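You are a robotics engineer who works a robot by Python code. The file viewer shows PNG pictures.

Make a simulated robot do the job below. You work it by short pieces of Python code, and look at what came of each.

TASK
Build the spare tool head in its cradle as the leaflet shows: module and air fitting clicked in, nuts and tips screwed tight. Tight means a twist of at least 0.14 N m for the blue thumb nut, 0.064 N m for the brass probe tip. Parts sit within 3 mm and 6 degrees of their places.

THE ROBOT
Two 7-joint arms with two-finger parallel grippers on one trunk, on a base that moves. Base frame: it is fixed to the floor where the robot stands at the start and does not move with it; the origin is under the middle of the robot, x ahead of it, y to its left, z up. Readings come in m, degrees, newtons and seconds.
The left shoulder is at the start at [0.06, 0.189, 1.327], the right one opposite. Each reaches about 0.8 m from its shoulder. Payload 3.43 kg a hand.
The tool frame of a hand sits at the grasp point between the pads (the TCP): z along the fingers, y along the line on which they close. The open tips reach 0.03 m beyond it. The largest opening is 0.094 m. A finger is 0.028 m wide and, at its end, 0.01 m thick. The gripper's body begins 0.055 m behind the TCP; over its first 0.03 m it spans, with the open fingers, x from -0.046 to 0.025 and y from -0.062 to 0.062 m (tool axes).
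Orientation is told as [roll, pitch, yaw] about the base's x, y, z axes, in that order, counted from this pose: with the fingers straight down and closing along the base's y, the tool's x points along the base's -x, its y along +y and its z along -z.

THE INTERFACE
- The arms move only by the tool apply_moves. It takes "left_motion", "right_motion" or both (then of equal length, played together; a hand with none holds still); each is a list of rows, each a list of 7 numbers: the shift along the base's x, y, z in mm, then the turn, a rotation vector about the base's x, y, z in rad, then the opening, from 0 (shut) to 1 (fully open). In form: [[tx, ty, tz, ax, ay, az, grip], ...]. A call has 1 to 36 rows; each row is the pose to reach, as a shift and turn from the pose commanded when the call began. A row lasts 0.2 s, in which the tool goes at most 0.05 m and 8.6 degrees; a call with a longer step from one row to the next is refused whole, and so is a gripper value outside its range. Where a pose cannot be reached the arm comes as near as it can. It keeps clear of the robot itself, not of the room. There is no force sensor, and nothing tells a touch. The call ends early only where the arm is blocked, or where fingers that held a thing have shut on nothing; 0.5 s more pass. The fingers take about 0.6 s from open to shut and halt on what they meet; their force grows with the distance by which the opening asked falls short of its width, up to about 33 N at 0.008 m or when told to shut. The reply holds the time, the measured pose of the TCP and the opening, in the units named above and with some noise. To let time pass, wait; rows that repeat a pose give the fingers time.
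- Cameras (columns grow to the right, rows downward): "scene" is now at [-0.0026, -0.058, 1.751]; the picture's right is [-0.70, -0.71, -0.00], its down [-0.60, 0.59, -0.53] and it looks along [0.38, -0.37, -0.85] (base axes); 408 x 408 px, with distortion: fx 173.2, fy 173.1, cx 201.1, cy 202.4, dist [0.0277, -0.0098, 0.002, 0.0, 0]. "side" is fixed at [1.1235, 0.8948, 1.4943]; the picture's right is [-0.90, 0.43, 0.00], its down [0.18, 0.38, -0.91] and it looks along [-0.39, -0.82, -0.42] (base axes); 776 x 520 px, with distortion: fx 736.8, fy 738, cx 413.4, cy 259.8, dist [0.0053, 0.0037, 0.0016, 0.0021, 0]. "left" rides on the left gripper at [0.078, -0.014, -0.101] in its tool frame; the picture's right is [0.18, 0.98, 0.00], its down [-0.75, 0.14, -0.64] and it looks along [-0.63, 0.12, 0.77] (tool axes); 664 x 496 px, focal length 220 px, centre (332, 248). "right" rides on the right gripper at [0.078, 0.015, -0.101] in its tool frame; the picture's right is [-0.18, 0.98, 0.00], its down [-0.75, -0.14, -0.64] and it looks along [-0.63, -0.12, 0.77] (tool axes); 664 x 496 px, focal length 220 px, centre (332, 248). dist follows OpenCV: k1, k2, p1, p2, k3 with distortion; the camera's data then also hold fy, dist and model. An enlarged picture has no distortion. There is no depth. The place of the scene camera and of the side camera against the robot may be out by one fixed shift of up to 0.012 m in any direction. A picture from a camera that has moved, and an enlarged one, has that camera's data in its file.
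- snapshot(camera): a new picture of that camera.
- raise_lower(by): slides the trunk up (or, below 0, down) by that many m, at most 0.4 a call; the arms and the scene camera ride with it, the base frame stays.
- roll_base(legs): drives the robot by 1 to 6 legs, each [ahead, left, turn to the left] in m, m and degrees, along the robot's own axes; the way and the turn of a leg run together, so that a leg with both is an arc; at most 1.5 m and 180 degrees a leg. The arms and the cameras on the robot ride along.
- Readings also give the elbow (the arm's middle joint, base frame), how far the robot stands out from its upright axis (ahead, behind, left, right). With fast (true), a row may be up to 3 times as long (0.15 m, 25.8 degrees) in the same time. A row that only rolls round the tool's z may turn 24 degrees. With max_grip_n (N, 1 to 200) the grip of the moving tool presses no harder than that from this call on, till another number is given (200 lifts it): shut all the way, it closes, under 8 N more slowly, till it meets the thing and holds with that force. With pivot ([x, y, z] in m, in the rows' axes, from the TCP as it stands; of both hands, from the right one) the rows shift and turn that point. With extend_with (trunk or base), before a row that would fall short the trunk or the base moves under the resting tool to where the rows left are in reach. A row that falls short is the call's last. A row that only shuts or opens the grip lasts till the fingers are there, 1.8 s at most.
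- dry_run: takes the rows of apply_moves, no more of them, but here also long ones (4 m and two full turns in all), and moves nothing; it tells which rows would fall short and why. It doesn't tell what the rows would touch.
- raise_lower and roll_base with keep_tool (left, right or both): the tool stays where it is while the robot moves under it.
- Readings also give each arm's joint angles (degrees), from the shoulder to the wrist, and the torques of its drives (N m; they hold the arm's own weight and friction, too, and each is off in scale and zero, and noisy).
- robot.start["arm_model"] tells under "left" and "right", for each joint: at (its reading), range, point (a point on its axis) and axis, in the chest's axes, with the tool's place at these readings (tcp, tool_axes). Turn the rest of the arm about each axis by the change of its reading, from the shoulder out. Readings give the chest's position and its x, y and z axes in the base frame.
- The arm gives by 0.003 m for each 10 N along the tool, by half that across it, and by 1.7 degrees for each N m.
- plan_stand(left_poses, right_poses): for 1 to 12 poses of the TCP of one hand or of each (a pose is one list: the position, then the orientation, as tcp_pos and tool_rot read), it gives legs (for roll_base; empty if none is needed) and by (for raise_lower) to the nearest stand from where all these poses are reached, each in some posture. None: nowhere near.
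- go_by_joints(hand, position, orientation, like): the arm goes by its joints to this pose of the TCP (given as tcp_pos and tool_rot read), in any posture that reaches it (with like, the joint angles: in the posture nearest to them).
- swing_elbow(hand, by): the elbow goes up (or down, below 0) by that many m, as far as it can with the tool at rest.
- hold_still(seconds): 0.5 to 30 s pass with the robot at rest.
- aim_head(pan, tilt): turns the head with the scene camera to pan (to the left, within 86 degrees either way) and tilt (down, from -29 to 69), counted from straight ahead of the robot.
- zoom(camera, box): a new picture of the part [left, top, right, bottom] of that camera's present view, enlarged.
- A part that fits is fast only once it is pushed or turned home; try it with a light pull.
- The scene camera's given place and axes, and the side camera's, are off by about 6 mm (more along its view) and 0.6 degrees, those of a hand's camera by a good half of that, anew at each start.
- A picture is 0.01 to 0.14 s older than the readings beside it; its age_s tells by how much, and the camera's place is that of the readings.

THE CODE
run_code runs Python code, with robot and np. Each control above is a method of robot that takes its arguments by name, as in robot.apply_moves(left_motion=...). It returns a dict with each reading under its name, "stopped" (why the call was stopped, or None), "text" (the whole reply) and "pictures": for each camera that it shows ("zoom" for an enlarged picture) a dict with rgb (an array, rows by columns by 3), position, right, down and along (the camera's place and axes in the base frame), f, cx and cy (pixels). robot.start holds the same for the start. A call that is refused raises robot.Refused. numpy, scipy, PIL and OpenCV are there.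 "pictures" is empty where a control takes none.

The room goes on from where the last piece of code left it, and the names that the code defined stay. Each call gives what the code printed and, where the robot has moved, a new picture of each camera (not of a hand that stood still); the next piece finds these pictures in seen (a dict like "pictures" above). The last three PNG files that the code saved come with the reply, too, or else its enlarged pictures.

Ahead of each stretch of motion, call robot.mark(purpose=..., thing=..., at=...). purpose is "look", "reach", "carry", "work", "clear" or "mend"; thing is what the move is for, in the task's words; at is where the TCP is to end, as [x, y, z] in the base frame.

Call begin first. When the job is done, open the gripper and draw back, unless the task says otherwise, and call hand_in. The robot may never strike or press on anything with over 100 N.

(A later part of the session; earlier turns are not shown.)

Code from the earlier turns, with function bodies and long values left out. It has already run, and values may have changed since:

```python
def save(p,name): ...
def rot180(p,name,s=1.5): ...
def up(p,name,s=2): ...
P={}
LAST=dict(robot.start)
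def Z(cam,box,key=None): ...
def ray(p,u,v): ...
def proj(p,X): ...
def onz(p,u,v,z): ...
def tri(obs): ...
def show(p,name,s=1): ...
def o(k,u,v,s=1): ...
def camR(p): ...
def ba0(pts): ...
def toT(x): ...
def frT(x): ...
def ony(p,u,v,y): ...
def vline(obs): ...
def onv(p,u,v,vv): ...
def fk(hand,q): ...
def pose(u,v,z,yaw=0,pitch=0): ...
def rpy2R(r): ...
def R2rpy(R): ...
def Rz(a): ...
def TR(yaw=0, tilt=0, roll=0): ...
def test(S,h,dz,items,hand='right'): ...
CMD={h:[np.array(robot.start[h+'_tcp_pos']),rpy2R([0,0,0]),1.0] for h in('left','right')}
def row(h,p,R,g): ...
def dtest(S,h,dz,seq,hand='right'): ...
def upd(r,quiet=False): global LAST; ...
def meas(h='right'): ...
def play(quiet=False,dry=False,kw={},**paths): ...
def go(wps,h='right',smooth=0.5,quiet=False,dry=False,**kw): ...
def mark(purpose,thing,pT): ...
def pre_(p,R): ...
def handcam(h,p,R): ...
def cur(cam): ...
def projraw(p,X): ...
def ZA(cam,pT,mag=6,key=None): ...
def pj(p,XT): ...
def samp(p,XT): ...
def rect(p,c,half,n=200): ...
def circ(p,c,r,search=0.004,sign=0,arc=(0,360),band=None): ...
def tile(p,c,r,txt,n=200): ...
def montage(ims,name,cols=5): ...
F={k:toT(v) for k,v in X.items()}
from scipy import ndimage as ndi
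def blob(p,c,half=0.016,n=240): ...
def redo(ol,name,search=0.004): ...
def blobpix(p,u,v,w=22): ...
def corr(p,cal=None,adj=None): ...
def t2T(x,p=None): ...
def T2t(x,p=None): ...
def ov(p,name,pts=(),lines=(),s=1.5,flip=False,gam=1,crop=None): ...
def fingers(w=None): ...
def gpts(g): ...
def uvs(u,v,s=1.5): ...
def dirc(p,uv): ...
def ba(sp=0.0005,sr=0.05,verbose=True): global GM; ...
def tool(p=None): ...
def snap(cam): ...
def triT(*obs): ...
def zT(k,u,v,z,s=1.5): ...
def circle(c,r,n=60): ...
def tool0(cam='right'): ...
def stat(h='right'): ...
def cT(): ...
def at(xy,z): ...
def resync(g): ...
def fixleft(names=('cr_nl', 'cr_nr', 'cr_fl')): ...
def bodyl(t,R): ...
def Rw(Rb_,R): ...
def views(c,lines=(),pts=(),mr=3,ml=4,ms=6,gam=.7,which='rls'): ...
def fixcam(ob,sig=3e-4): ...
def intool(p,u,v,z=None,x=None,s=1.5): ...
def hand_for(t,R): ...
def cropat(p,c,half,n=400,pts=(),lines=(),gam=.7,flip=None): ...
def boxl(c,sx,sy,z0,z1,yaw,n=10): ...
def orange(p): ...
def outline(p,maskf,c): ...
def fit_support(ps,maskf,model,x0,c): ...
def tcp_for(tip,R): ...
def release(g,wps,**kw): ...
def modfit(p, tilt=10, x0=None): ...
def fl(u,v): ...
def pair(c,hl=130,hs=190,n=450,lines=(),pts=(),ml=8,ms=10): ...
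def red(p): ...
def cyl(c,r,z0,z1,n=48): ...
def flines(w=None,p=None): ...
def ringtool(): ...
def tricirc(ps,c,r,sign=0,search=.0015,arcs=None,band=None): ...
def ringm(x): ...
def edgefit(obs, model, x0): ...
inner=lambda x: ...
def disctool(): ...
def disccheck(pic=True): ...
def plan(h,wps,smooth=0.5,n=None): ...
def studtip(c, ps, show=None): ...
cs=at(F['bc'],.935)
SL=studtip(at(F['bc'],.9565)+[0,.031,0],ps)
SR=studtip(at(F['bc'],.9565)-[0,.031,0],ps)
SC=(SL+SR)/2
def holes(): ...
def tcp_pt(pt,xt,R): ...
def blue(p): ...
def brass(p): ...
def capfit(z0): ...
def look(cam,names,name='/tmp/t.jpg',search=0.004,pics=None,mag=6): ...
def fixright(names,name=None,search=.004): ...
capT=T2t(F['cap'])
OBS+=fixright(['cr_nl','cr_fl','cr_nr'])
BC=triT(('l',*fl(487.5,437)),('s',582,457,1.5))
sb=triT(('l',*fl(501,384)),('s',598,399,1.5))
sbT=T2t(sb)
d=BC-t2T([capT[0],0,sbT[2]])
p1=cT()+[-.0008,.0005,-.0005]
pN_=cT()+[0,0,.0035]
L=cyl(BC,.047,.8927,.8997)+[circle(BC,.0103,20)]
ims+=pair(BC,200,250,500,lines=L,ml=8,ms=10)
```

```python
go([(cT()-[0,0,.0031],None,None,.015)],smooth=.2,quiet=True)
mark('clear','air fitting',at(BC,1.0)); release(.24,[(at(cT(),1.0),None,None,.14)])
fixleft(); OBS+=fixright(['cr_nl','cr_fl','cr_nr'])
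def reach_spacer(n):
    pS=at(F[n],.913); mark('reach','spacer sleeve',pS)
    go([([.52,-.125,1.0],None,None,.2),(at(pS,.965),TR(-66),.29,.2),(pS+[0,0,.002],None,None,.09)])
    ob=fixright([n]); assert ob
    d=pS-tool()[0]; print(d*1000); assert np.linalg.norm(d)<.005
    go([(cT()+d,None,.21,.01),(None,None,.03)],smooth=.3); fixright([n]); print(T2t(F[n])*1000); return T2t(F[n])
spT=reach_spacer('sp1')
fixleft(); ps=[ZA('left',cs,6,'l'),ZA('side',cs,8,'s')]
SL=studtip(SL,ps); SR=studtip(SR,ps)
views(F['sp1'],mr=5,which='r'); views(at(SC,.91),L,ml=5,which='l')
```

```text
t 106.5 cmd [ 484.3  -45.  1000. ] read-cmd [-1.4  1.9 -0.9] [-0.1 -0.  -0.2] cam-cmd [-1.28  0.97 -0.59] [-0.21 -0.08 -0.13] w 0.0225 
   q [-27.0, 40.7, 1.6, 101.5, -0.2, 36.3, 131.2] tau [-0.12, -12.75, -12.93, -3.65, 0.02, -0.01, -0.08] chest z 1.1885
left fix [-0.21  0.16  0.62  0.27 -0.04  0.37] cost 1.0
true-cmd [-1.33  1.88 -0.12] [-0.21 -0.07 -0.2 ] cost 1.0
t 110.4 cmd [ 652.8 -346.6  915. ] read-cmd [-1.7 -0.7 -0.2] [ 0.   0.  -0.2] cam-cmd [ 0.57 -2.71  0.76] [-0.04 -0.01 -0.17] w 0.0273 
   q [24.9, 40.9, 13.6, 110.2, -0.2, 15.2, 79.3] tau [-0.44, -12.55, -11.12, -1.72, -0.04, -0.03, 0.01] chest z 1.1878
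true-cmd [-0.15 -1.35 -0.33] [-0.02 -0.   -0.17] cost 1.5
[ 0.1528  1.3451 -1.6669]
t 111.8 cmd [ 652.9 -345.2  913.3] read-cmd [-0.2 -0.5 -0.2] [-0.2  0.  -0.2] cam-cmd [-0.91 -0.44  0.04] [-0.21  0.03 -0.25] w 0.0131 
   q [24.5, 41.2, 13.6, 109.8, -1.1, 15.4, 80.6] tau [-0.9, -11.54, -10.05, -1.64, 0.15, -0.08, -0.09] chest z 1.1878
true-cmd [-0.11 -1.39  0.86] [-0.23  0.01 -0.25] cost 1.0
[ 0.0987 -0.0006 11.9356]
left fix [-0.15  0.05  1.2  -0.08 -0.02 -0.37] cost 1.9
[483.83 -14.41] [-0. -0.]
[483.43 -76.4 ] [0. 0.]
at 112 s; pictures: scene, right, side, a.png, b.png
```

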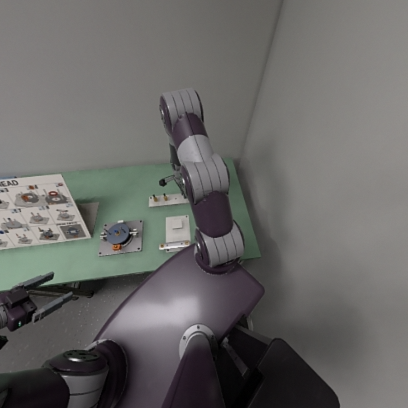

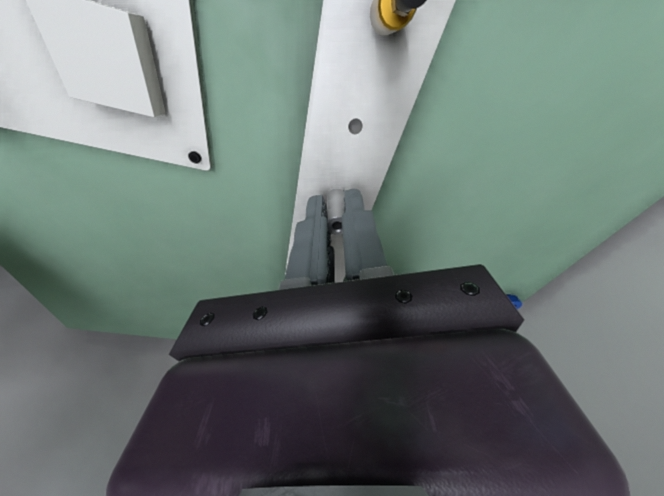

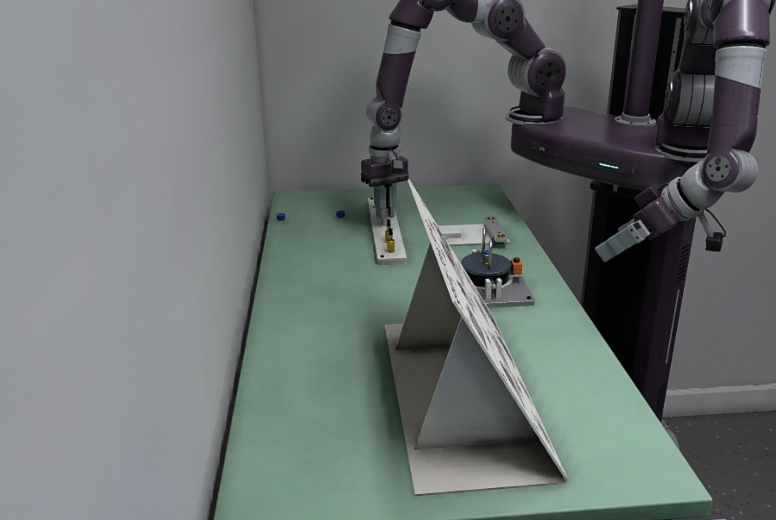

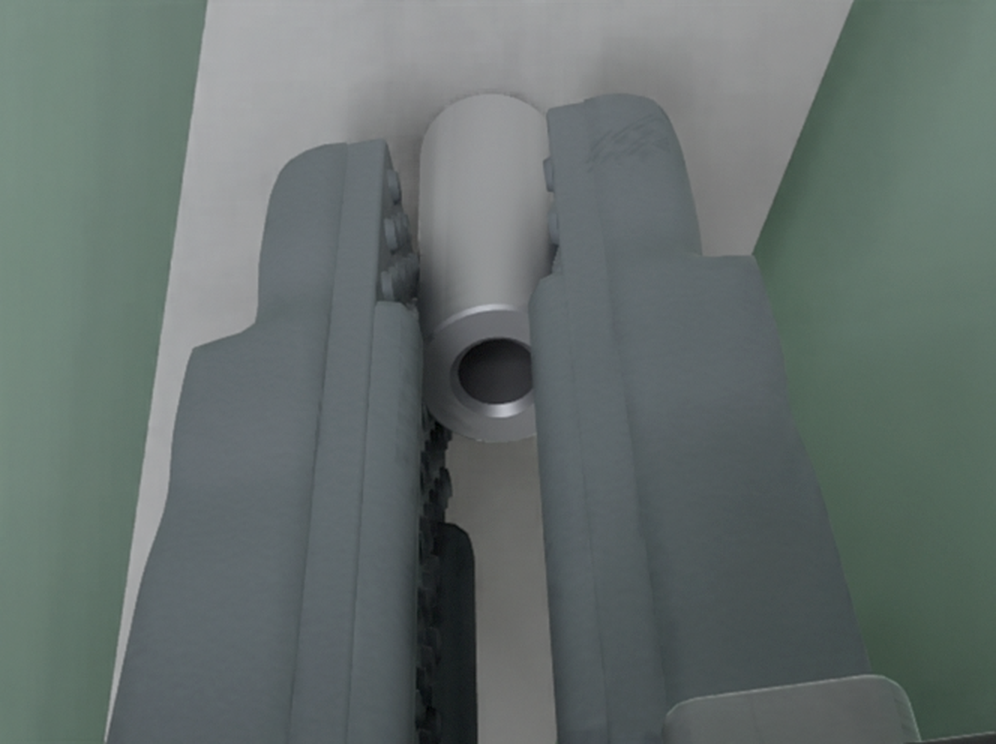

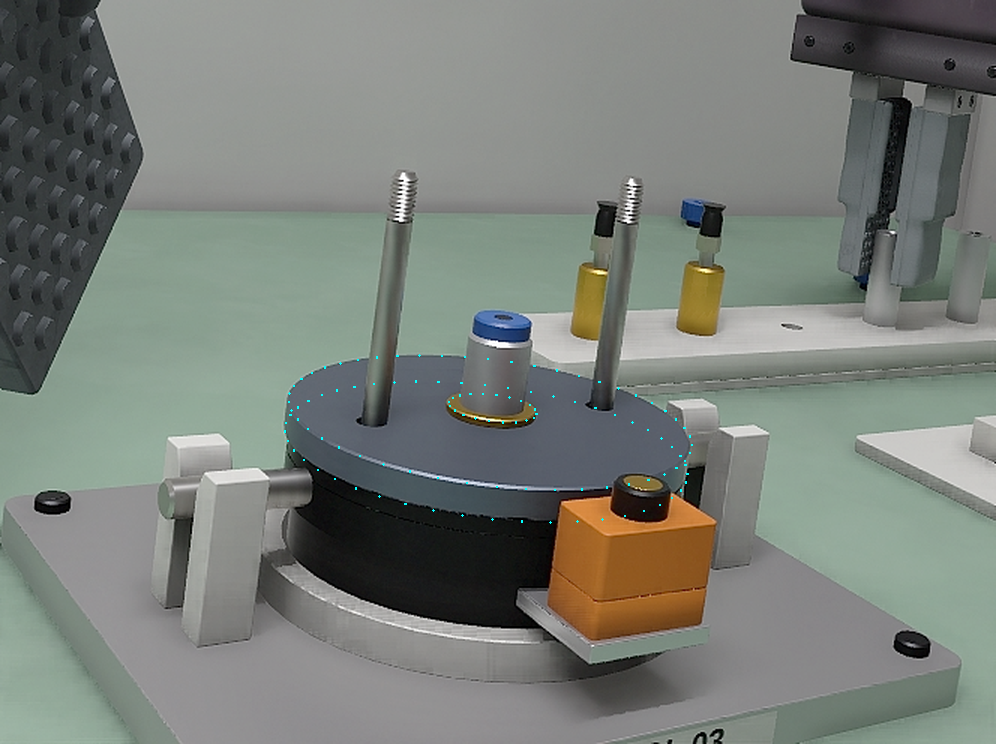

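```python
BIAS=np.array([-.0011,.0008,0])
def carry_spacer(S,zb):
    ph=S+[0,0,.004+zb]-BIAS; mark('carry','spacer sleeve',at(S,.8997+zb))
    go([(cT()+[0,0,.025],None,None,.05),(cT()+[0,0,.07],None,None,.13),(at(ph,1.028)+[.02,-.025,0],None,None,.2),(at(ph,1.024),None,None,.1),(ph,None,None,.04)])
    fixleft(); OBS.extend(fixright(['cr_nl','cr_fl','cr_nr'])); print((S-t2T([spT[0],0,zb]))*1000)
    views(S+[0,0,.008],[np.linspace(S,S+[0,0,.044],23)],ml=10,ms=12,which='ls')
carry_spacer(SL,.0507)
```

```text
t 116.6 cmd [ 484.9  -15.2 1011.2] read-cmd [ 0.  -0.2 -1.1] [ 0.2 -0.  -0.2] cam-cmd [-0.92  0.26  0.18] [ 0.17 -0.04 -0.14] w 0.0131 
   q [-28.2, 41.0, 4.7, 92.2, 0.1, 41.9, 132.2] tau [-0.06, -14.21, -13.38, -3.69, -0.03, -0.05, -0.02] chest z 1.1879
left fix [-0.25 -0.06 -0.19  0.29  0.21 -0.26] cost 0.4
true-cmd [-0.25  0.27  0.01] [ 0.14 -0.06 -0.2 ] cost 0.8
[-0.8613  0.314  -4.0075]
at 117 s; pictures: scene, right, side, b.png, c.png
```

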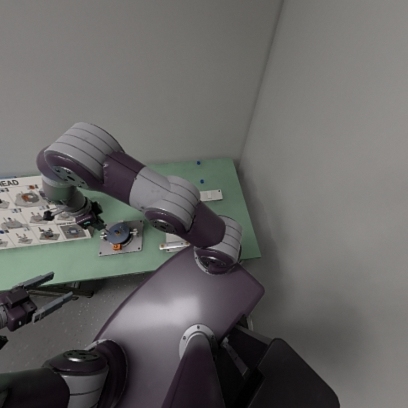

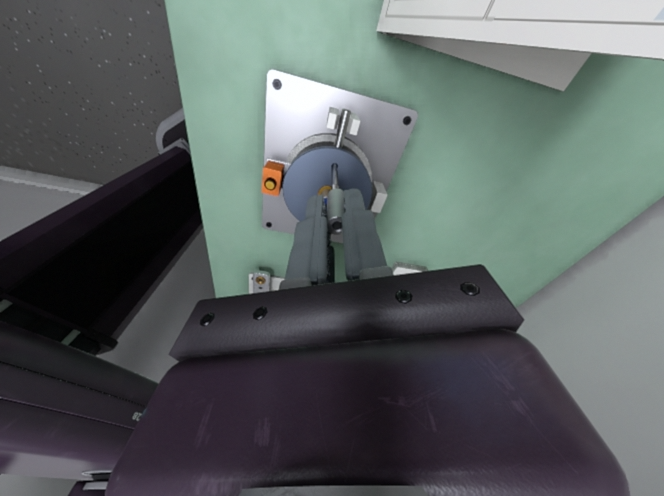

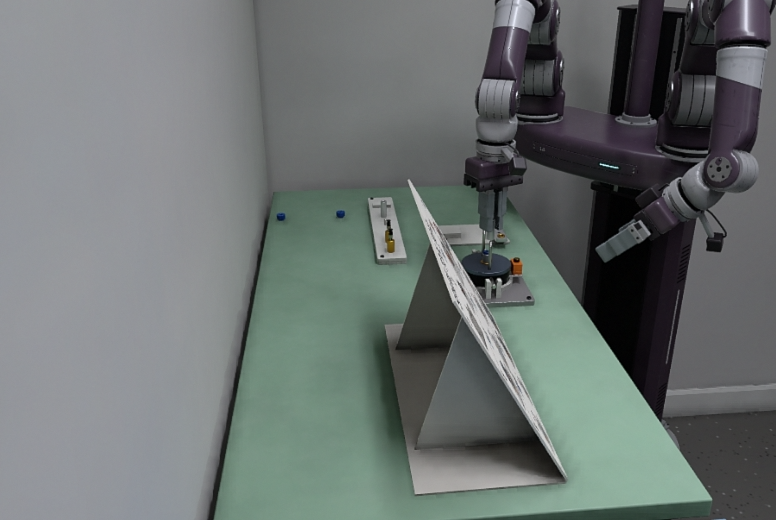

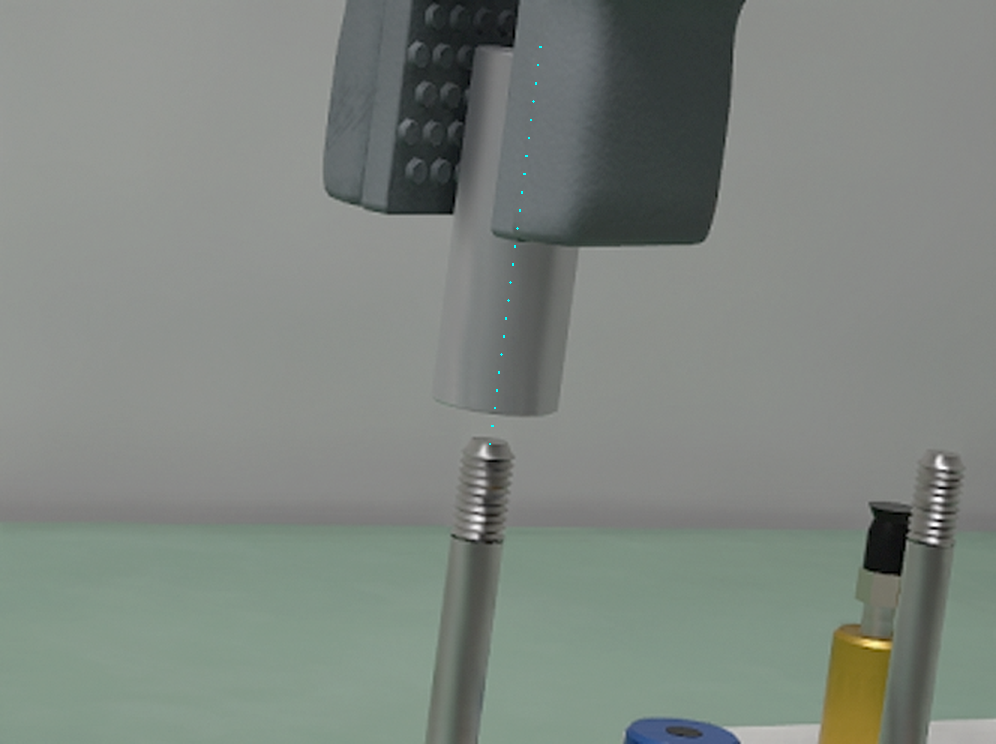

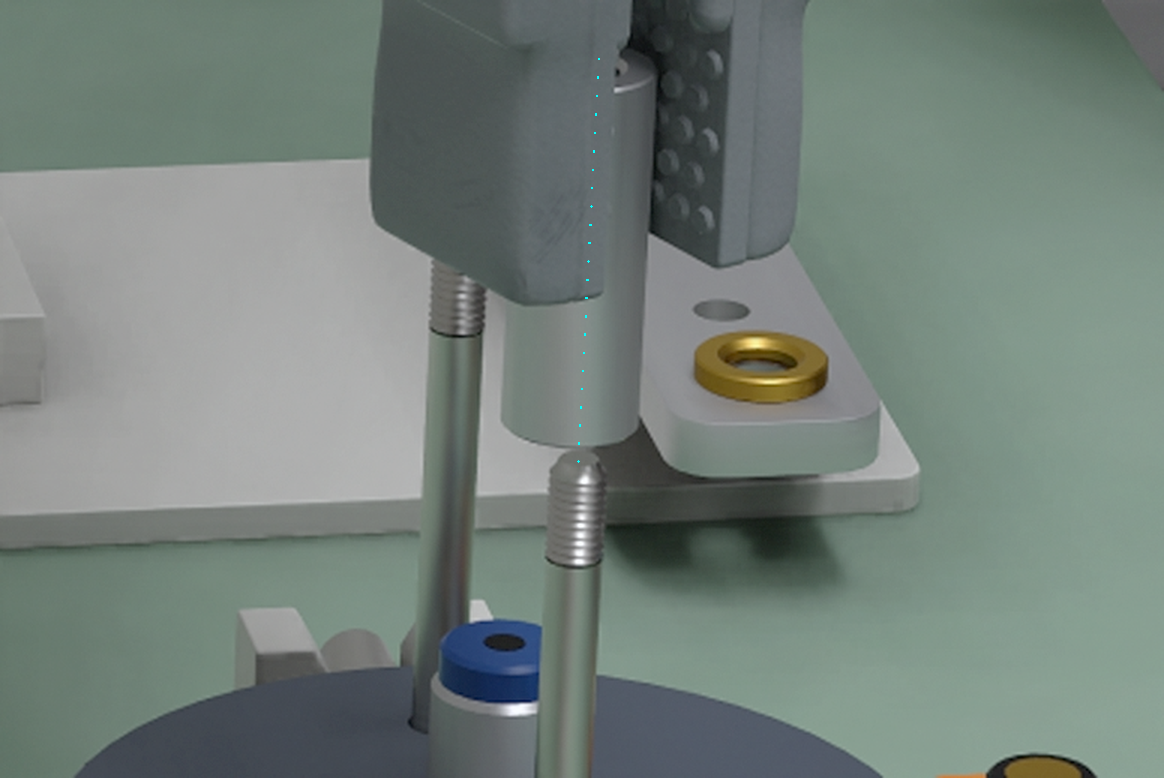

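```python
a=triT(('l',*fl(496,405)),('s',570,420,1.5)); b=triT(('l',*fl(489,440)),('s',579,457,1.5)); spB=T2t(a); print(spB*1000)
SL[2]=SR[2]=.957
def place_spacer(d,spB):
    p1=cT()+[d[0],d[1],-.002]
    go([(p1,None,None,.006),(p1-[0,0,.008],None,None,.015)],smooth=.2); fixright(['cr_nl','cr_fl','cr_nr']); b=t2T(spB); print(b*1000)
    assert tool()[0][2]-cT()[2]<.0015
    return b
b=place_spacer((b-a)*.9,spB)
p2=cT()+np.r_[(SL-b)[:2]*.5,.9000-b[2]]
go([(p2+[0,0,.004],None,None,.05),(p2,None,None,.015)],smooth=.3); fixleft(); fixright(['cr_nl','cr_fl','cr_nr']); print(t2T(spB)*1000)
views(at(SL,.92),ml=6,which='l')
```

```text
[484.73 -15.21 960.69] [0.11, 0.11]
[483.79 -14.35 956.93] [0.1, 0.1]
[-0.3585 -0.1668 50.5125]
t 118.1 cmd [ 484.1  -14.4 1001.2] read-cmd [-0.1 -0.1 -0.4] [ 0.2 -0.  -0.2] cam-cmd [-0.85 -0.87  0.16] [ 0.1   0.02 -0.14] w 0.0131 
   q [-28.4, 42.0, 5.3, 92.0, 0.0, 40.6, 132.4] tau [-0.17, -14.16, -13.46, -3.74, 0.01, -0.14, -0.06] chest z 1.1878
true-cmd [-0.81  0.11 -0.2 ] [ 0.11  0.02 -0.21] cost 0.9
[483.2604 -14.6314 950.4885]
t 120.0 cmd [484.4 -14.3 950.7] read-cmd [-0.2 -1.1 -0.6] [ 0.2 -0.  -0.2] cam-cmd [-0.42 -0.56 -0.11] [ 0.18 -0.11 -0.17] w 0.0131 
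   q [-28.2, 47.3, 7.9, 90.1, 0.2, 34.5, 132.1] tau [1.22, -13.69, -13.33, -3.55, -0.34, -0.05, -0.01] chest z 1.1879
left fix [-0.26 -0.07 -0.17  0.24  0.21 -0.33] cost 0.4
true-cmd [-0.26 -0.2  -0.33] [ 0.15 -0.1  -0.2 ] cost 0.3
[484.2041 -14.7917 899.8635]
at 120 s; pictures: scene, right, side, b.png
```

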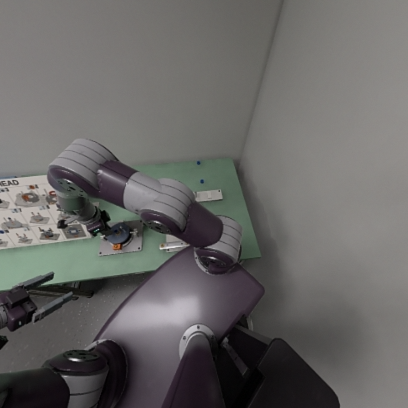

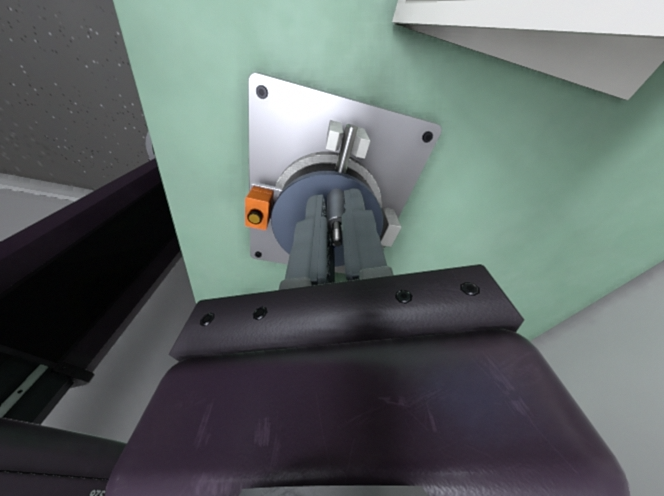

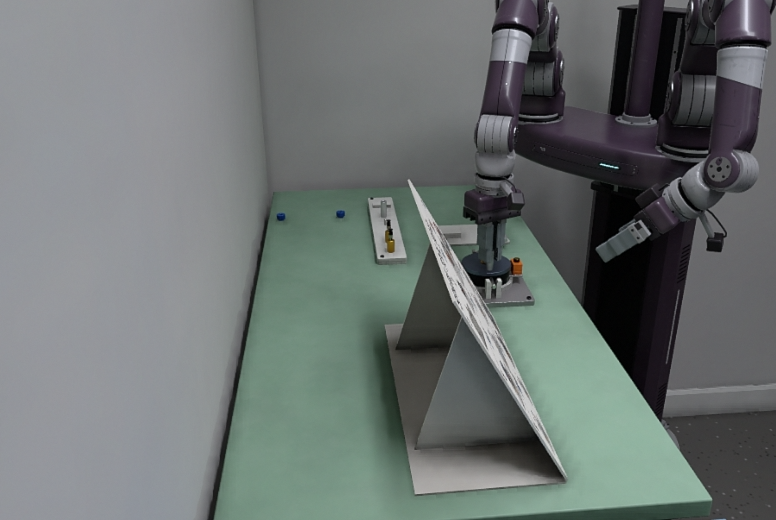

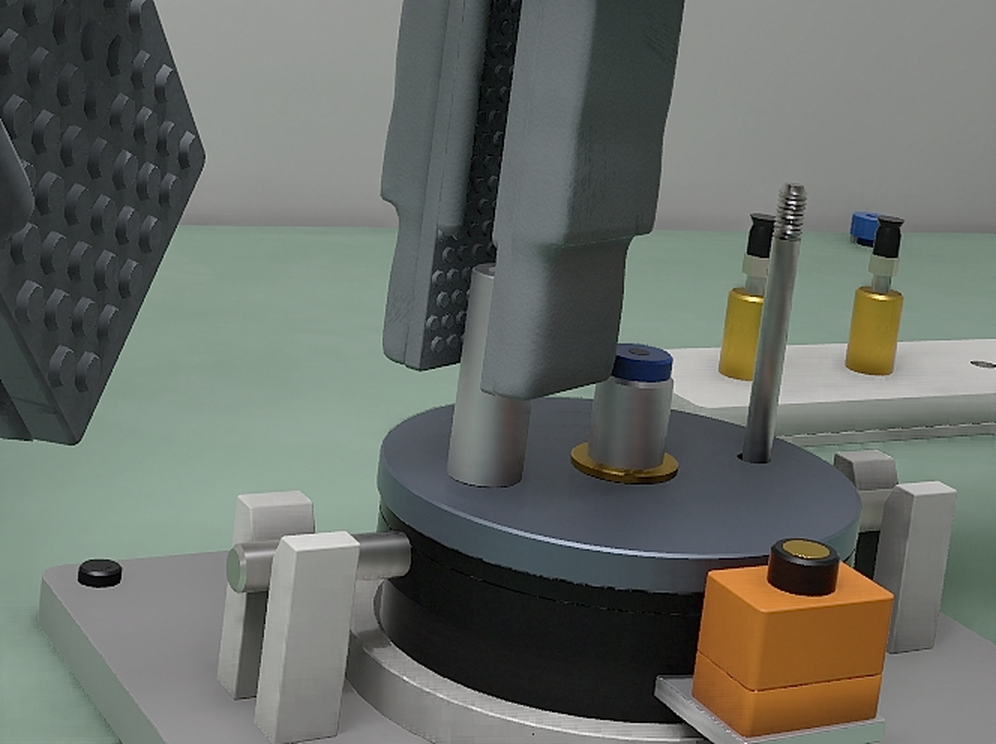

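```python
mark('clear','spacer sleeve',at(cT(),1.0)); release(.29,[(at(cT(),1.0),None,None,.14)])
spT=reach_spacer('sp2'); assert .012<LAST['right_grip_width']<.015
fixleft(); ps=[ZA('left',cs,6,'l'),ZA('side',cs,8,'s')]
BIAS=np.array([-.0006,.0004,0])
carry_spacer(SR,spT[2]+.0386)
```

```text
t 121.6 cmd [ 484.4  -14.3 1000. ] read-cmd [-1.4  0.8 -1.5] [ 0.2  0.1 -0.2] cam-cmd [-1.43  0.96 -1.82] [ 0.16  0.04 -0.25] w 0.0276 
   q [-28.5, 41.9, 6.1, 91.5, 0.1, 40.3, 132.5] tau [-0.44, -13.43, -13.79, -3.88, -0.02, 0.05, 0.02] chest z 1.1878
t 125.3 cmd [ 652.7 -396.6  915. ] read-cmd [ 1.6 -0.4 -0.9] [ 0.2  0.1 -0.2] cam-cmd [ 0.11 -0.17  0.93] [ 0.18  0.09 -0.25] w 0.0276 
   q [32.9, 38.0, 19.3, 107.8, 0.6, 14.9, 70.6] tau [-0.28, -12.48, -11.27, -1.63, -0.06, -0.09, 0.02] chest z 1.1918
true-cmd [ 1.66 -0.03  1.1 ] [ 0.18  0.07 -0.24] cost 1.1
[-1.6633  0.0325 -3.1007]
t 126.5 cmd [ 651.  -396.6  911.9] read-cmd [ 1.7 -1.1  3.1] [ 0.1 -0.2 -0.1] cam-cmd [ 2.48 -1.16  2.76] [ 0.15 -0.22 -0.13] w 0.0125 
   q [32.8, 38.0, 19.5, 107.9, 0.3, 14.3, 70.9] tau [-0.42, -9.55, -7.86, -0.55, -0.22, 0.08, 0.25] chest z 1.1924
true-cmd [ 2.11 -1.18  2.71] [ 0.15 -0.22 -0.13] cost 0.1
[ 1.2206  0.0033 12.3995]
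left fix [-0.91  0.19  0.21 -0.11 -0.42  0.04] cost 1.1
t 130.7 cmd [ 484.   -76.8 1012. ] read-cmd [-2.  -1.7 -0.7] [ 0.   0.  -0.2] cam-cmd [-1.09 -0.94 -1.17] [ 0.12  0.05 -0.19] w 0.0125 
   q [-24.7, 29.9, 12.9, 103.3, 0.1, 33.7, 128.6] tau [-0.3, -12.46, -12.37, -3.04, -0.04, -0.13, -0.01] chest z 1.1916
left fix [-0.33 -0.14  0.01  0.17  0.04 -0.76] cost 0.6
right cr_nl out; 
true-cmd [-0.99 -1.68 -0.7 ] [ 0.09  0.04 -0.2 ] cost 0.4
[ 0.9253  0.8803 -3.3058]
at 131 s; pictures: scene, right, side, b.png, c.png
```

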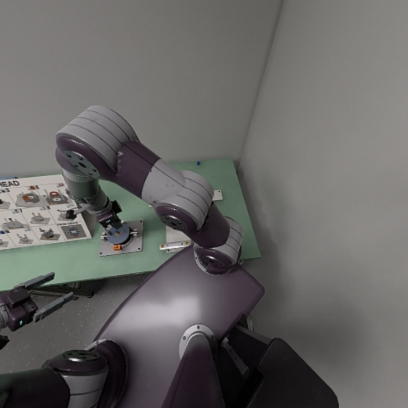

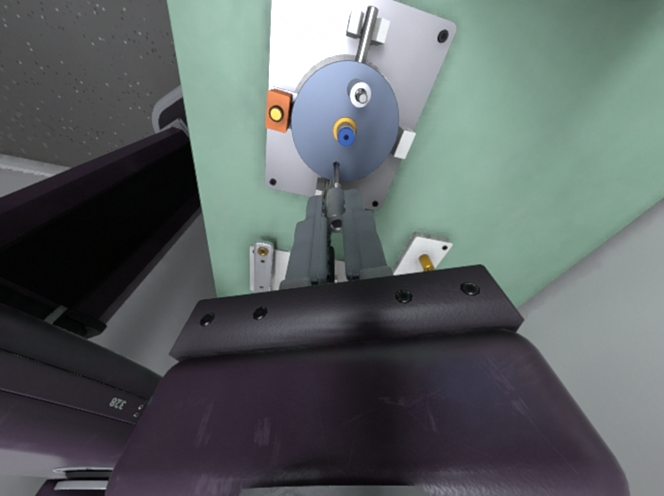

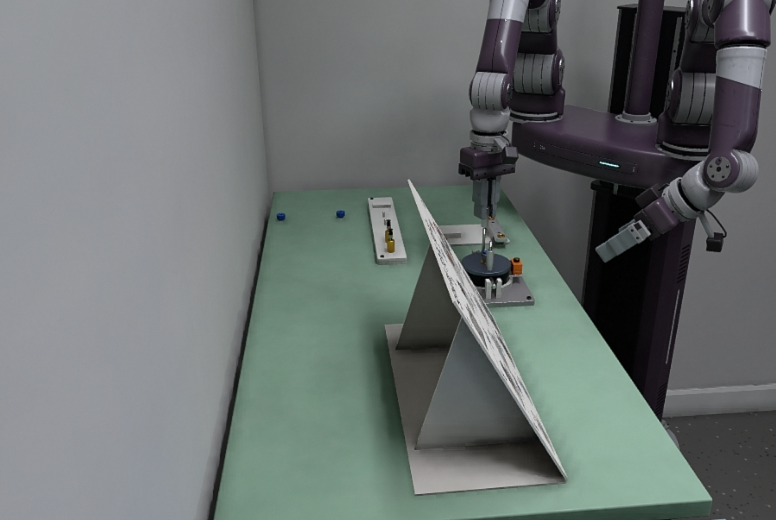

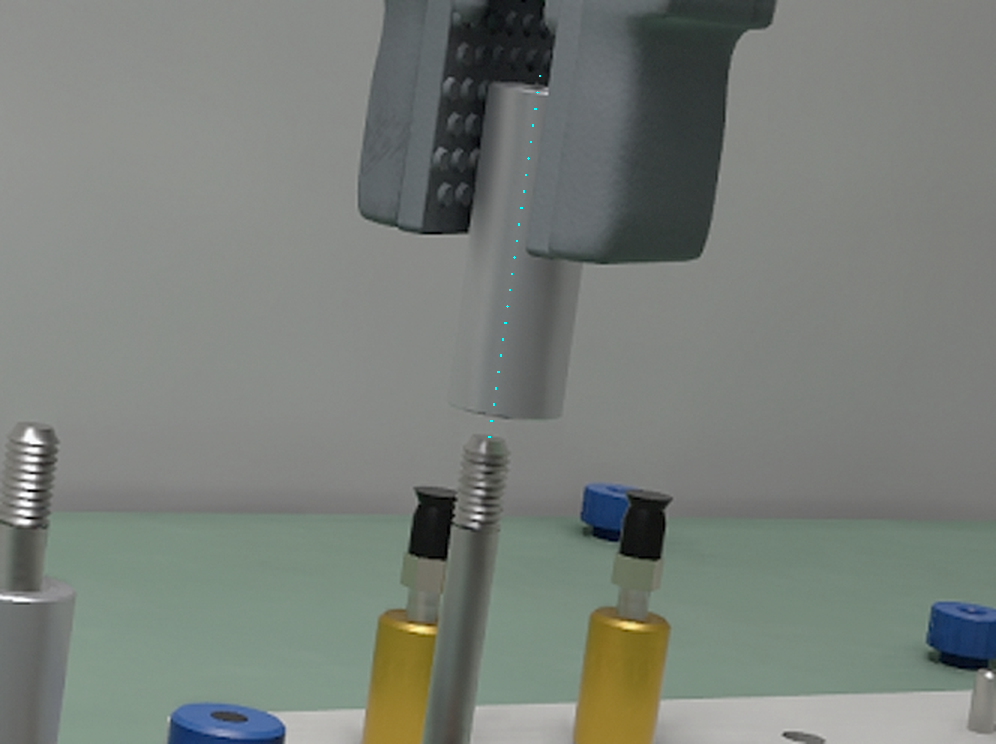

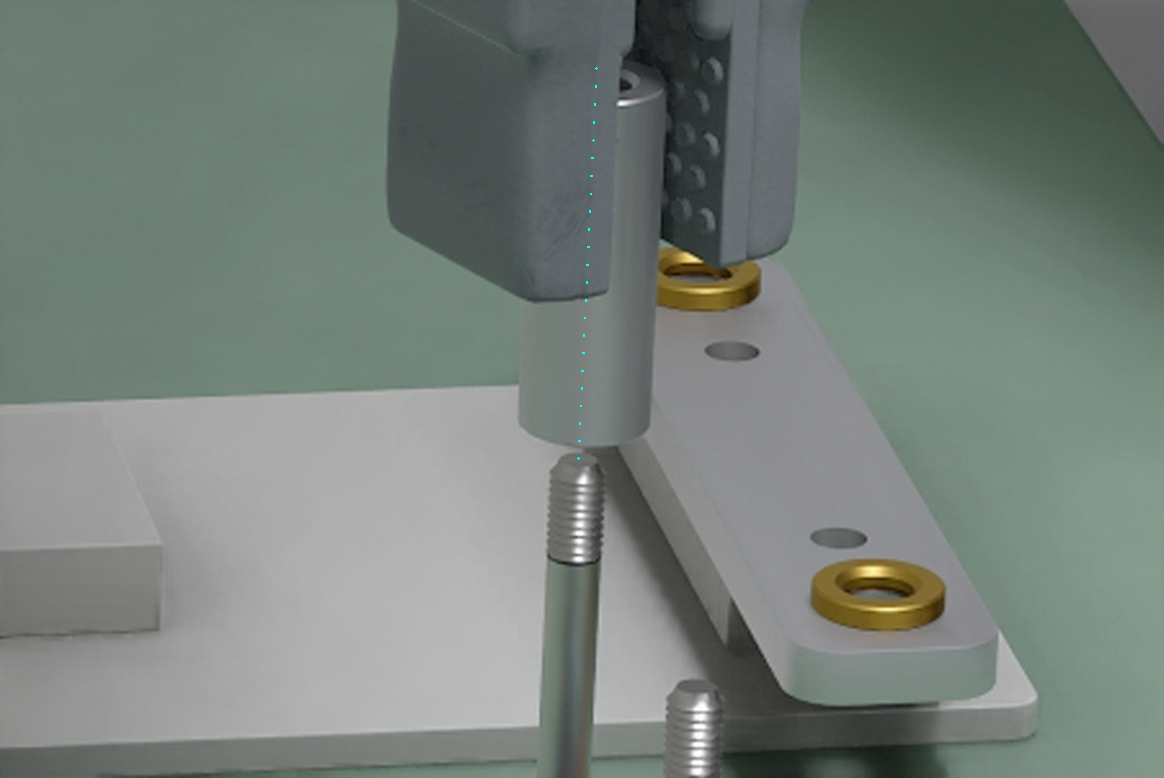

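```python
a=triT(('l',*fl(505,410)),('s',584,421,1.5)); b=triT(('l',*fl(487,437)),('s',577,458,1.5)); spB=T2t(a); print(spB*1000); SR=b
d=(b-a); go([(cT()+[d[0]*.9,d[1]*.9,-.002],None,None,.006)],smooth=.2); fixright(['cr_fr','cr_fl','cr_nr']); d=SR-t2T(spB); print(d*1000); assert np.linalg.norm(d[:2])<.0012
go([(cT()+[d[0]*.7,d[1]*.7,-.001],None,None,.005),(cT()+[d[0]*.7,d[1]*.7,-.008],None,None,.015)],smooth=.2); fixright(['cr_fr','cr_fl','cr_nr']); b=t2T(spB); print(b*1000); assert b[2]<.953
p2=cT()+np.r_[(SR-b)[:2]*.5,.9002-b[2]]
go([(p2+[0,0,.004],None,None,.05),(p2,None,None,.015)],smooth=.3); fixleft(); fixright(['cr_fr','cr_fl','cr_nr']); print(t2T(spB)*1000)
views(at(SC,.92),ml=6,which='l')
```

```text
[482.7  -77.86 960.52] [0.14, 0.14]
[483.59 -76.4  956.96] [0.11, 0.11]
[ 0.6061 -0.0517 50.7796]
t 131.8 cmd [ 484.8  -75.5 1010. ] read-cmd [ 0.7 -0.8  0.1] [-0.   0.1 -0.2] cam-cmd [-0.73 -1.56  0.34] [ 0.02  0.11 -0.27] w 0.0125 
   q [-24.6, 30.4, 12.8, 102.7, 0.1, 34.0, 128.6] tau [-0.26, -11.95, -12.48, -3.41, -0.03, -0.13, -0.04] chest z 1.1916
true-cmd [-0.19 -1.02  0.26] [ 0.04  0.12 -0.21] cost 0.6
[-0.6481 -0.4713 -2.5285]
t 133.3 cmd [ 484.4  -75.8 1002. ] read-cmd [ 0.  -1.3 -0.1] [-0.3  0.1 -0.2] cam-cmd [-0.53 -0.74  1.79] [-0.24  0.11 -0.15] w 0.0125 
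   q [-24.8, 31.4, 13.2, 102.3, 0.0, 33.4, 128.8] tau [-0.82, -12.24, -13.67, -4.56, 0.01, -0.8, 0.03] chest z 1.1916
true-cmd [-0.5  -0.58  1.18] [-0.2   0.14 -0.2 ] cost 0.8
[483.4602 -76.0371 952.3966]
t 135.2 cmd [484.4 -76.  949.8] read-cmd [-1.1 -0.7  0.6] [-0.1 -0.  -0.1] cam-cmd [-0.02 -1.25  0.77] [-0.06  0.02 -0.17] w 0.0125 
   q [-24.7, 37.3, 16.5, 100.3, 0.1, 25.9, 128.6] tau [-0.32, -11.55, -11.9, -3.14, -0.02, -0.34, -0.01] chest z 1.1917
left fix [-0.4  -0.13  0.12  0.28  0.04 -0.68] cost 0.7
true-cmd [-0.35 -0.94  0.82] [-0.01  0.08 -0.21] cost 0.9
[483.7267 -76.3968 899.8485]
at 135 s; pictures: scene, right, side, b.png
```

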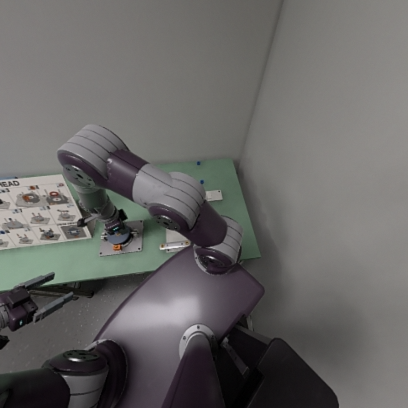

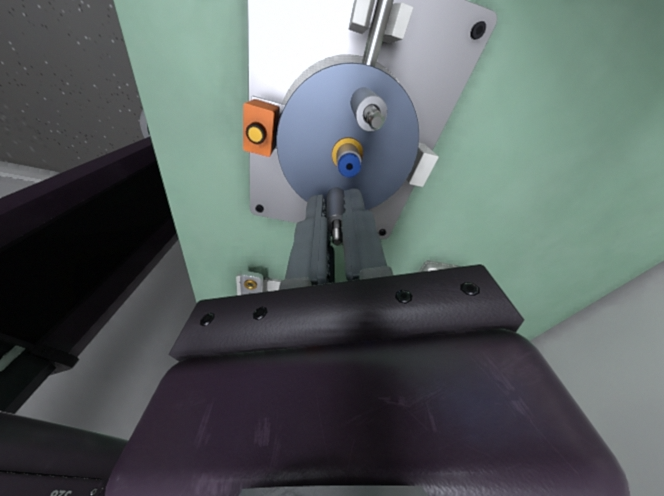

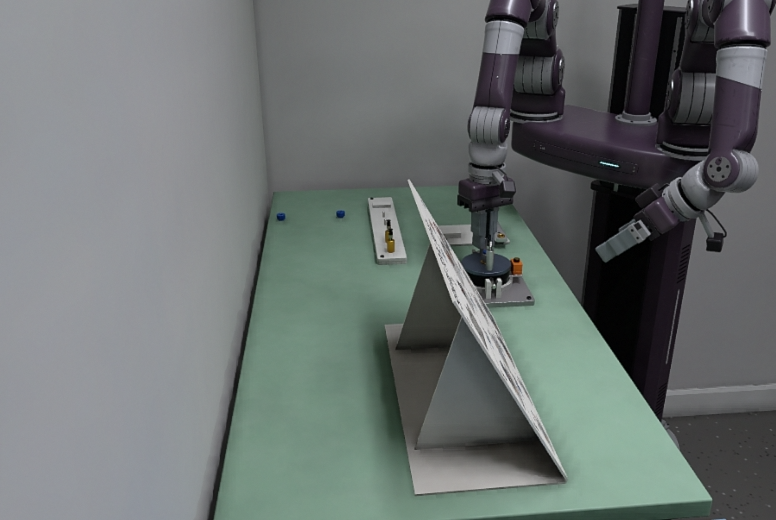

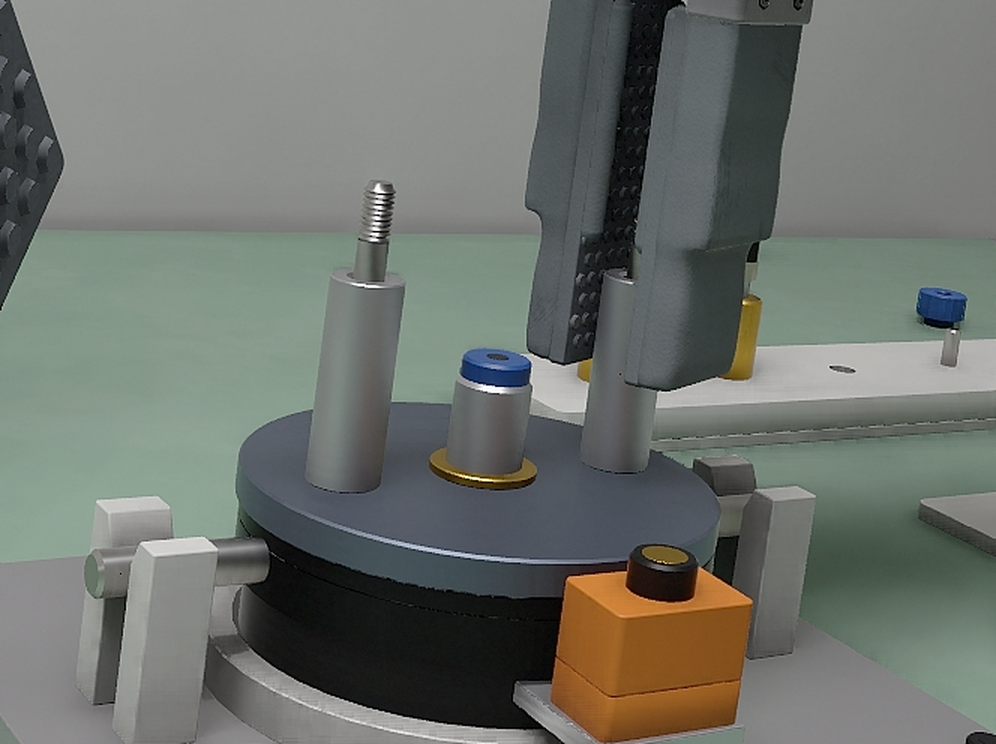

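```python
mark('clear','spacer sleeve',at(cT(),1.0)); release(.29,[(at(cT(),1.0),None,None,.14)])
bm=(F['bh1']+F['bh2'])/2; byaw=np.degrees(np.arctan2(*(F['bh2']-F['bh1'])[1::-1]))-180; print(bm,byaw)
pB=bm+[0,0,.0248]; mark('reach','cross bar',pB)
w=[([.465,-.13,1.0],TR(-72),.36,.2),(at(pB,.945),TR(byaw),.43,.2),(pB+[0,0,.002],None,None,.08)]
r=robot.dry_run(right_motion=[row('right',*x) for x in plan('right',w)]); print(r['text']); assert 'every row' in r['text']
go(w); OBS+=fixright(['bh1','bh2']); print(T2t(F['bh1'])*1000,T2t(F['bh2'])*1000)
views(bm,flines(),mr=3,ms=8,which='rs')
```

```text
t 136.9 cmd [ 484.4  -76.  1000. ] read-cmd [-1.  -0.2  0.1] [-0.2 -0.1 -0.1] cam-cmd [-1.03 -1.28 -1.32] [ 0.01 -0.   -0.13] w 0.0277 
   q [-24.8, 31.2, 14.0, 102.1, 0.0, 32.6, 128.8] tau [-0.13, -11.88, -12.53, -3.18, 0.02, 0.01, -0.07] chest z 1.1916
[ 0.4122 -0.2811  0.8737] -90.1639281551661
every row is in reach
t 139.6 cmd [ 412.2 -281.1  900.5] read-cmd [ 0.7 -1.2  0.6] [-0.3 -0.1 -0.1] cam-cmd [-2.48  1.06  1.49] [-0.14 -0.11 -0.14] w 0.0405 
   q [-15.4, 21.3, 41.8, 130.8, 0.7, -13.9, 142.7] tau [-0.71, -7.41, -7.46, 0.47, -0.06, -0.12, 0.03] chest z 1.1895
true-cmd [0.07 0.35 1.07] [-0.13 -0.13 -0.09] cost 2.8
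[-31.2993  -0.0817  27.9484] [30.7179 -0.1776 27.7879]
at 140 s; pictures: scene, right, side, a.png, c.png
```

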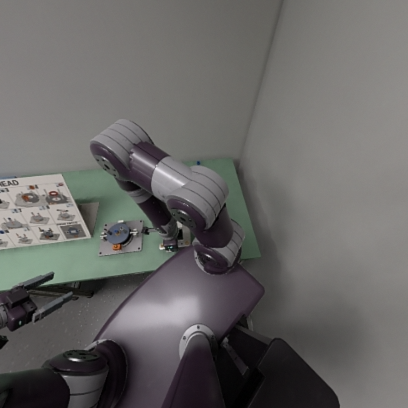

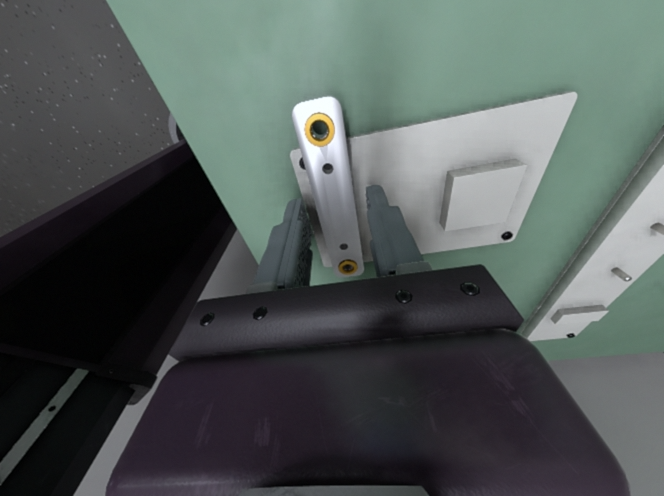

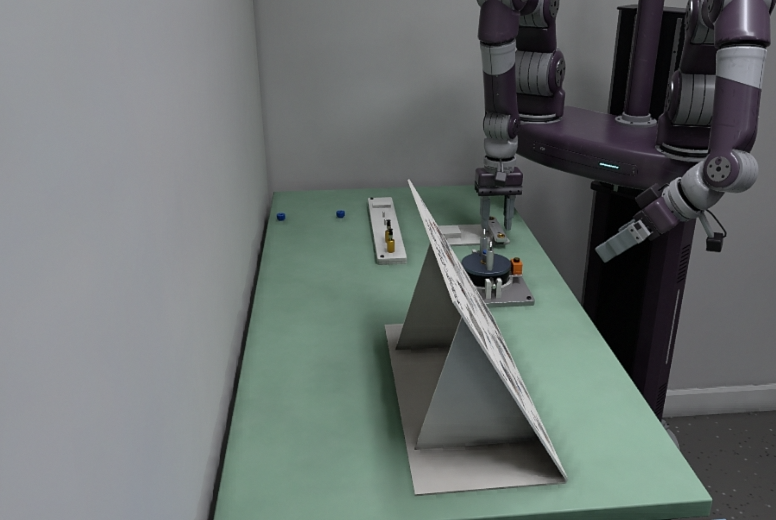

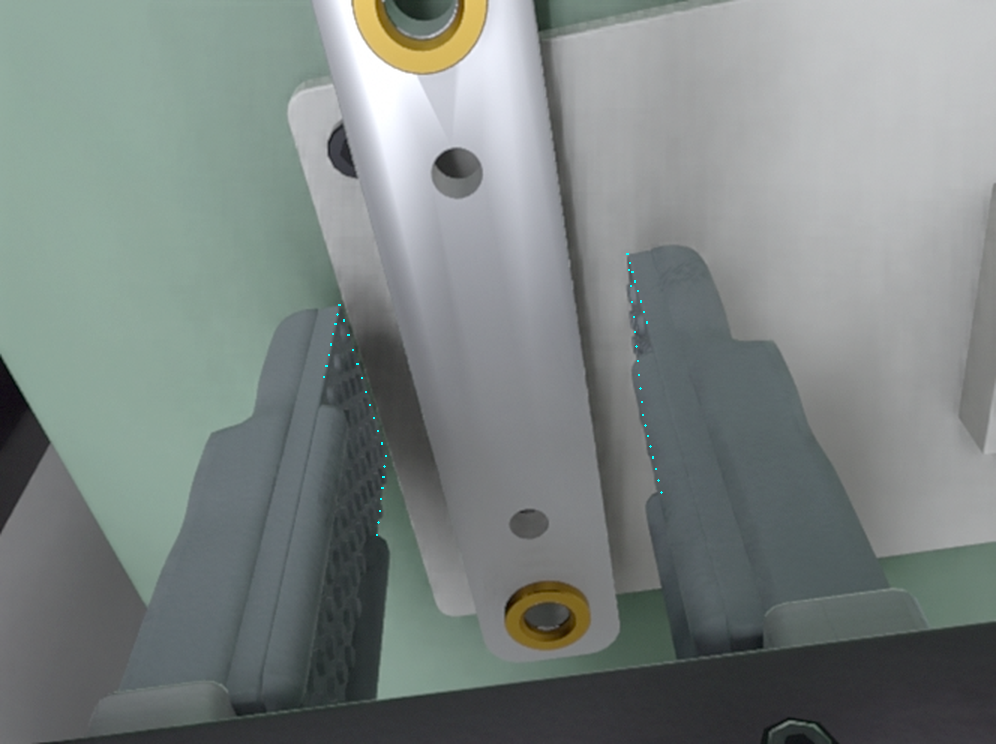

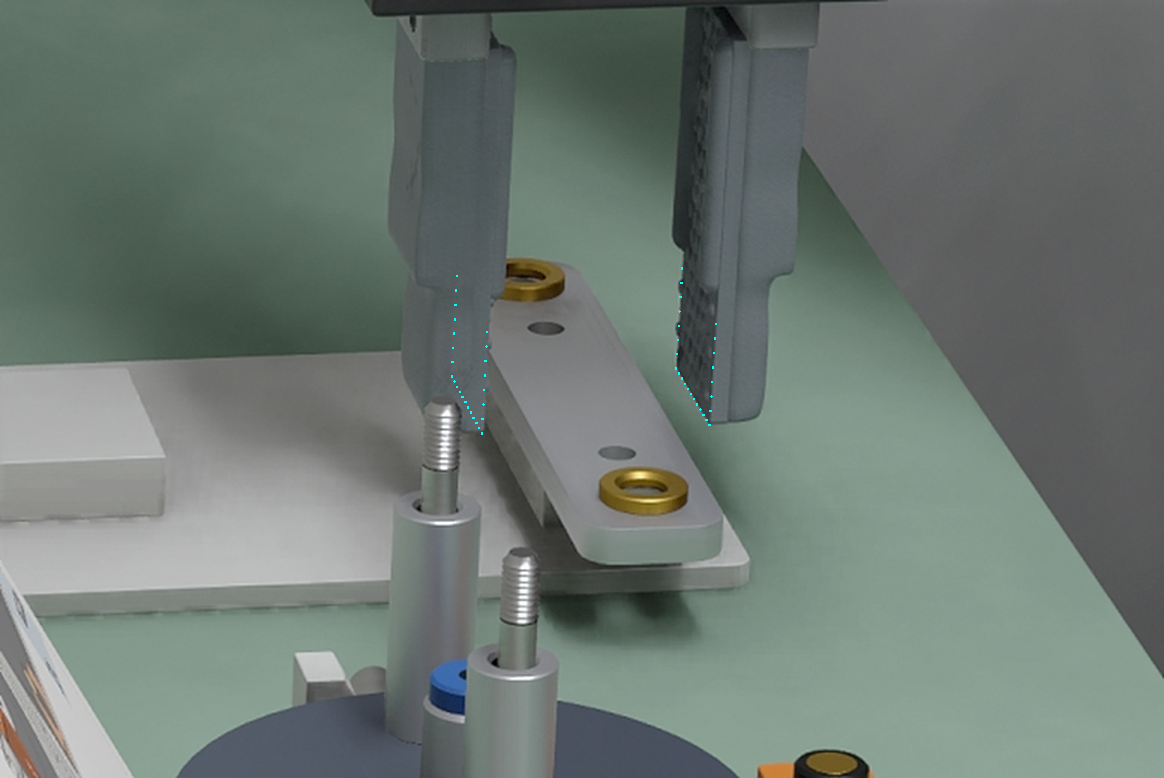

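```python
def settle_close(d,g,gmid=None):
    p0=cT(); Rr=CMD['right'][1]; g0=CMD['right'][2] if gmid is None else gmid
    return play(right=[(frT(p0+d*.7),Rr,g0),(frT(p0+d),Rr,g0),(frT(p0+d),Rr,g0),(frT(p0+d),Rr,g)])
settle_close(np.array([0,0,-.0032]),.14,.35)
fixright(['bh1','bh2']); HT=[T2t(F['bh1']),T2t(F['bh2'])]; holes(); assert .02<LAST['right_grip_width']<.027
fixleft(); ps=[ZA('left',cs,6,'l'),ZA('side',cs,8,'s')]
def studtop(c,ps):
    A=[];b=[]
    for p in ps:
        q=corr(p); o_=toT(q['position']); d=(c-o_)*[1,1,0]; d/=np.linalg.norm(d); n=np.array([-d[1],d[0],0])
        s=np.arange(-.005,.005,.00004); zs=np.linspace(c[2]-.0095,c[2]-.003,40)
        G=np.sqrt(samp(p,at(c,0)+s[None,:,None]*n+zs[:,None,None]*np.array([0,0,1.]))+5); g=np.linalg.norm(ndi.gaussian_filter1d(G,3,axis=1,order=1),axis=-1).mean(0)
        k=int(round(.0057/.00004)); sc=np.sqrt(g[:-k]*g[k:]); i=np.argmax(sc); off=s[i]+.00285; A.append(n[:2]);b.append(n[:2]@c[:2]+off)
    x=np.linalg.lstsq(np.array(A),np.array(b),rcond=None)[0]; print('stud',(x*1000).round(2)); assert np.linalg.norm(x-c[:2])<.0015; return at(x,c[2])
SL=studtop(SL,ps); SR=studtop(SR,ps); SC=(SL+SR)/2; syaw=np.degrees(np.arctan2(*(SL-SR)[1::-1]))-180
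hm=(HT[0]+HT[1])/2; Rp=TR(syaw+.15); ph=tcp_pt(at(SC,.957+.0065+.004),hm,Rp)-[-.0005,-.0003,0]
mark('carry','cross bar',ph-[0,0,.021])
go([(cT()+[0,0,.03],None,None,.08),([.44,-.20,1.006],None,None,.17),(at(ph,1.006),Rp,None,.17),(ph,None,None,.04)])
fixleft(); OBS+=fixright(['cr_nl','cr_fl','cr_nr']); holes(); print(SR,SL)
views(at(SC,.96),[circle(at(c,.9675),.0034,16) for c in(SL,SR)],mr=2.5,ml=6,ms=8,which='rs')
```

```text
t 140.8 cmd [ 412.2 -281.1  897.3] read-cmd [-0.5 -0.4  0.5] [-0.  -0.1  0. ] cam-cmd [-0.65  0.68 -0.38] [ 0.14 -0.08  0.03] w 0.0251 
   q [-15.4, 22.0, 42.5, 130.3, 0.2, -14.8, 143.1] tau [-0.46, -7.43, -8.08, 0.57, 0.02, 0.02, -0.07] chest z 1.1895
true-cmd [-0.08 -0.2  -0.07] [ 0.13 -0.09  0.1 ] cost 0.9
  hole [-30.85  -0.03  23.48] [ 412.06 -312.14  873.66] 3.41 0.02
  hole [31.16  0.1  23.6 ] [ 412.27 -250.12  873.68] 3.42 0.01
  dist 62.0156167510225
left fix [-0.37 -0.12  0.04  0.25  0.06 -0.65] cost 0.6
stud [483.8  -14.42]
stud [483.47 -76.28]
t 144.0 cmd [484.1 -45.2 991. ] read-cmd [-2.1  0.4 -1.6] [-0.1 -0.1  0. ] cam-cmd [-1.1  -0.71 -0.68] [ 0.02 -0.05 -0.01] w 0.0251 
   q [-26.8, 35.7, 13.5, 95.1, -0.1, 35.7, 154.8] tau [-0.59, -12.94, -13.42, -3.83, -0.07, -0.17, 0.03] chest z 1.1878
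left fix [-0.37 -0.13 -0.03  0.11  0.03 -0.73] cost 0.6
right cr_nr BAD [6.73 0.1 ] r4.88 e0.00; 
true-cmd [-0.66 -0.49 -0.31] [ 0.03 -0.06 -0.01] cost 0.2
  hole [-30.91  -0.01  23.48] [483.36 -76.6  967.24] 3.35 0.07
  hole [31.2   0.05 23.6 ] [483.6  -14.49 967.15] 3.42 0.01
  dist 62.10927549790506
[ 0.4835 -0.0763  0.957 ] [ 0.4838 -0.0144  0.957 ]
at 144 s; pictures: scene, right, side, a.png, c.png
```

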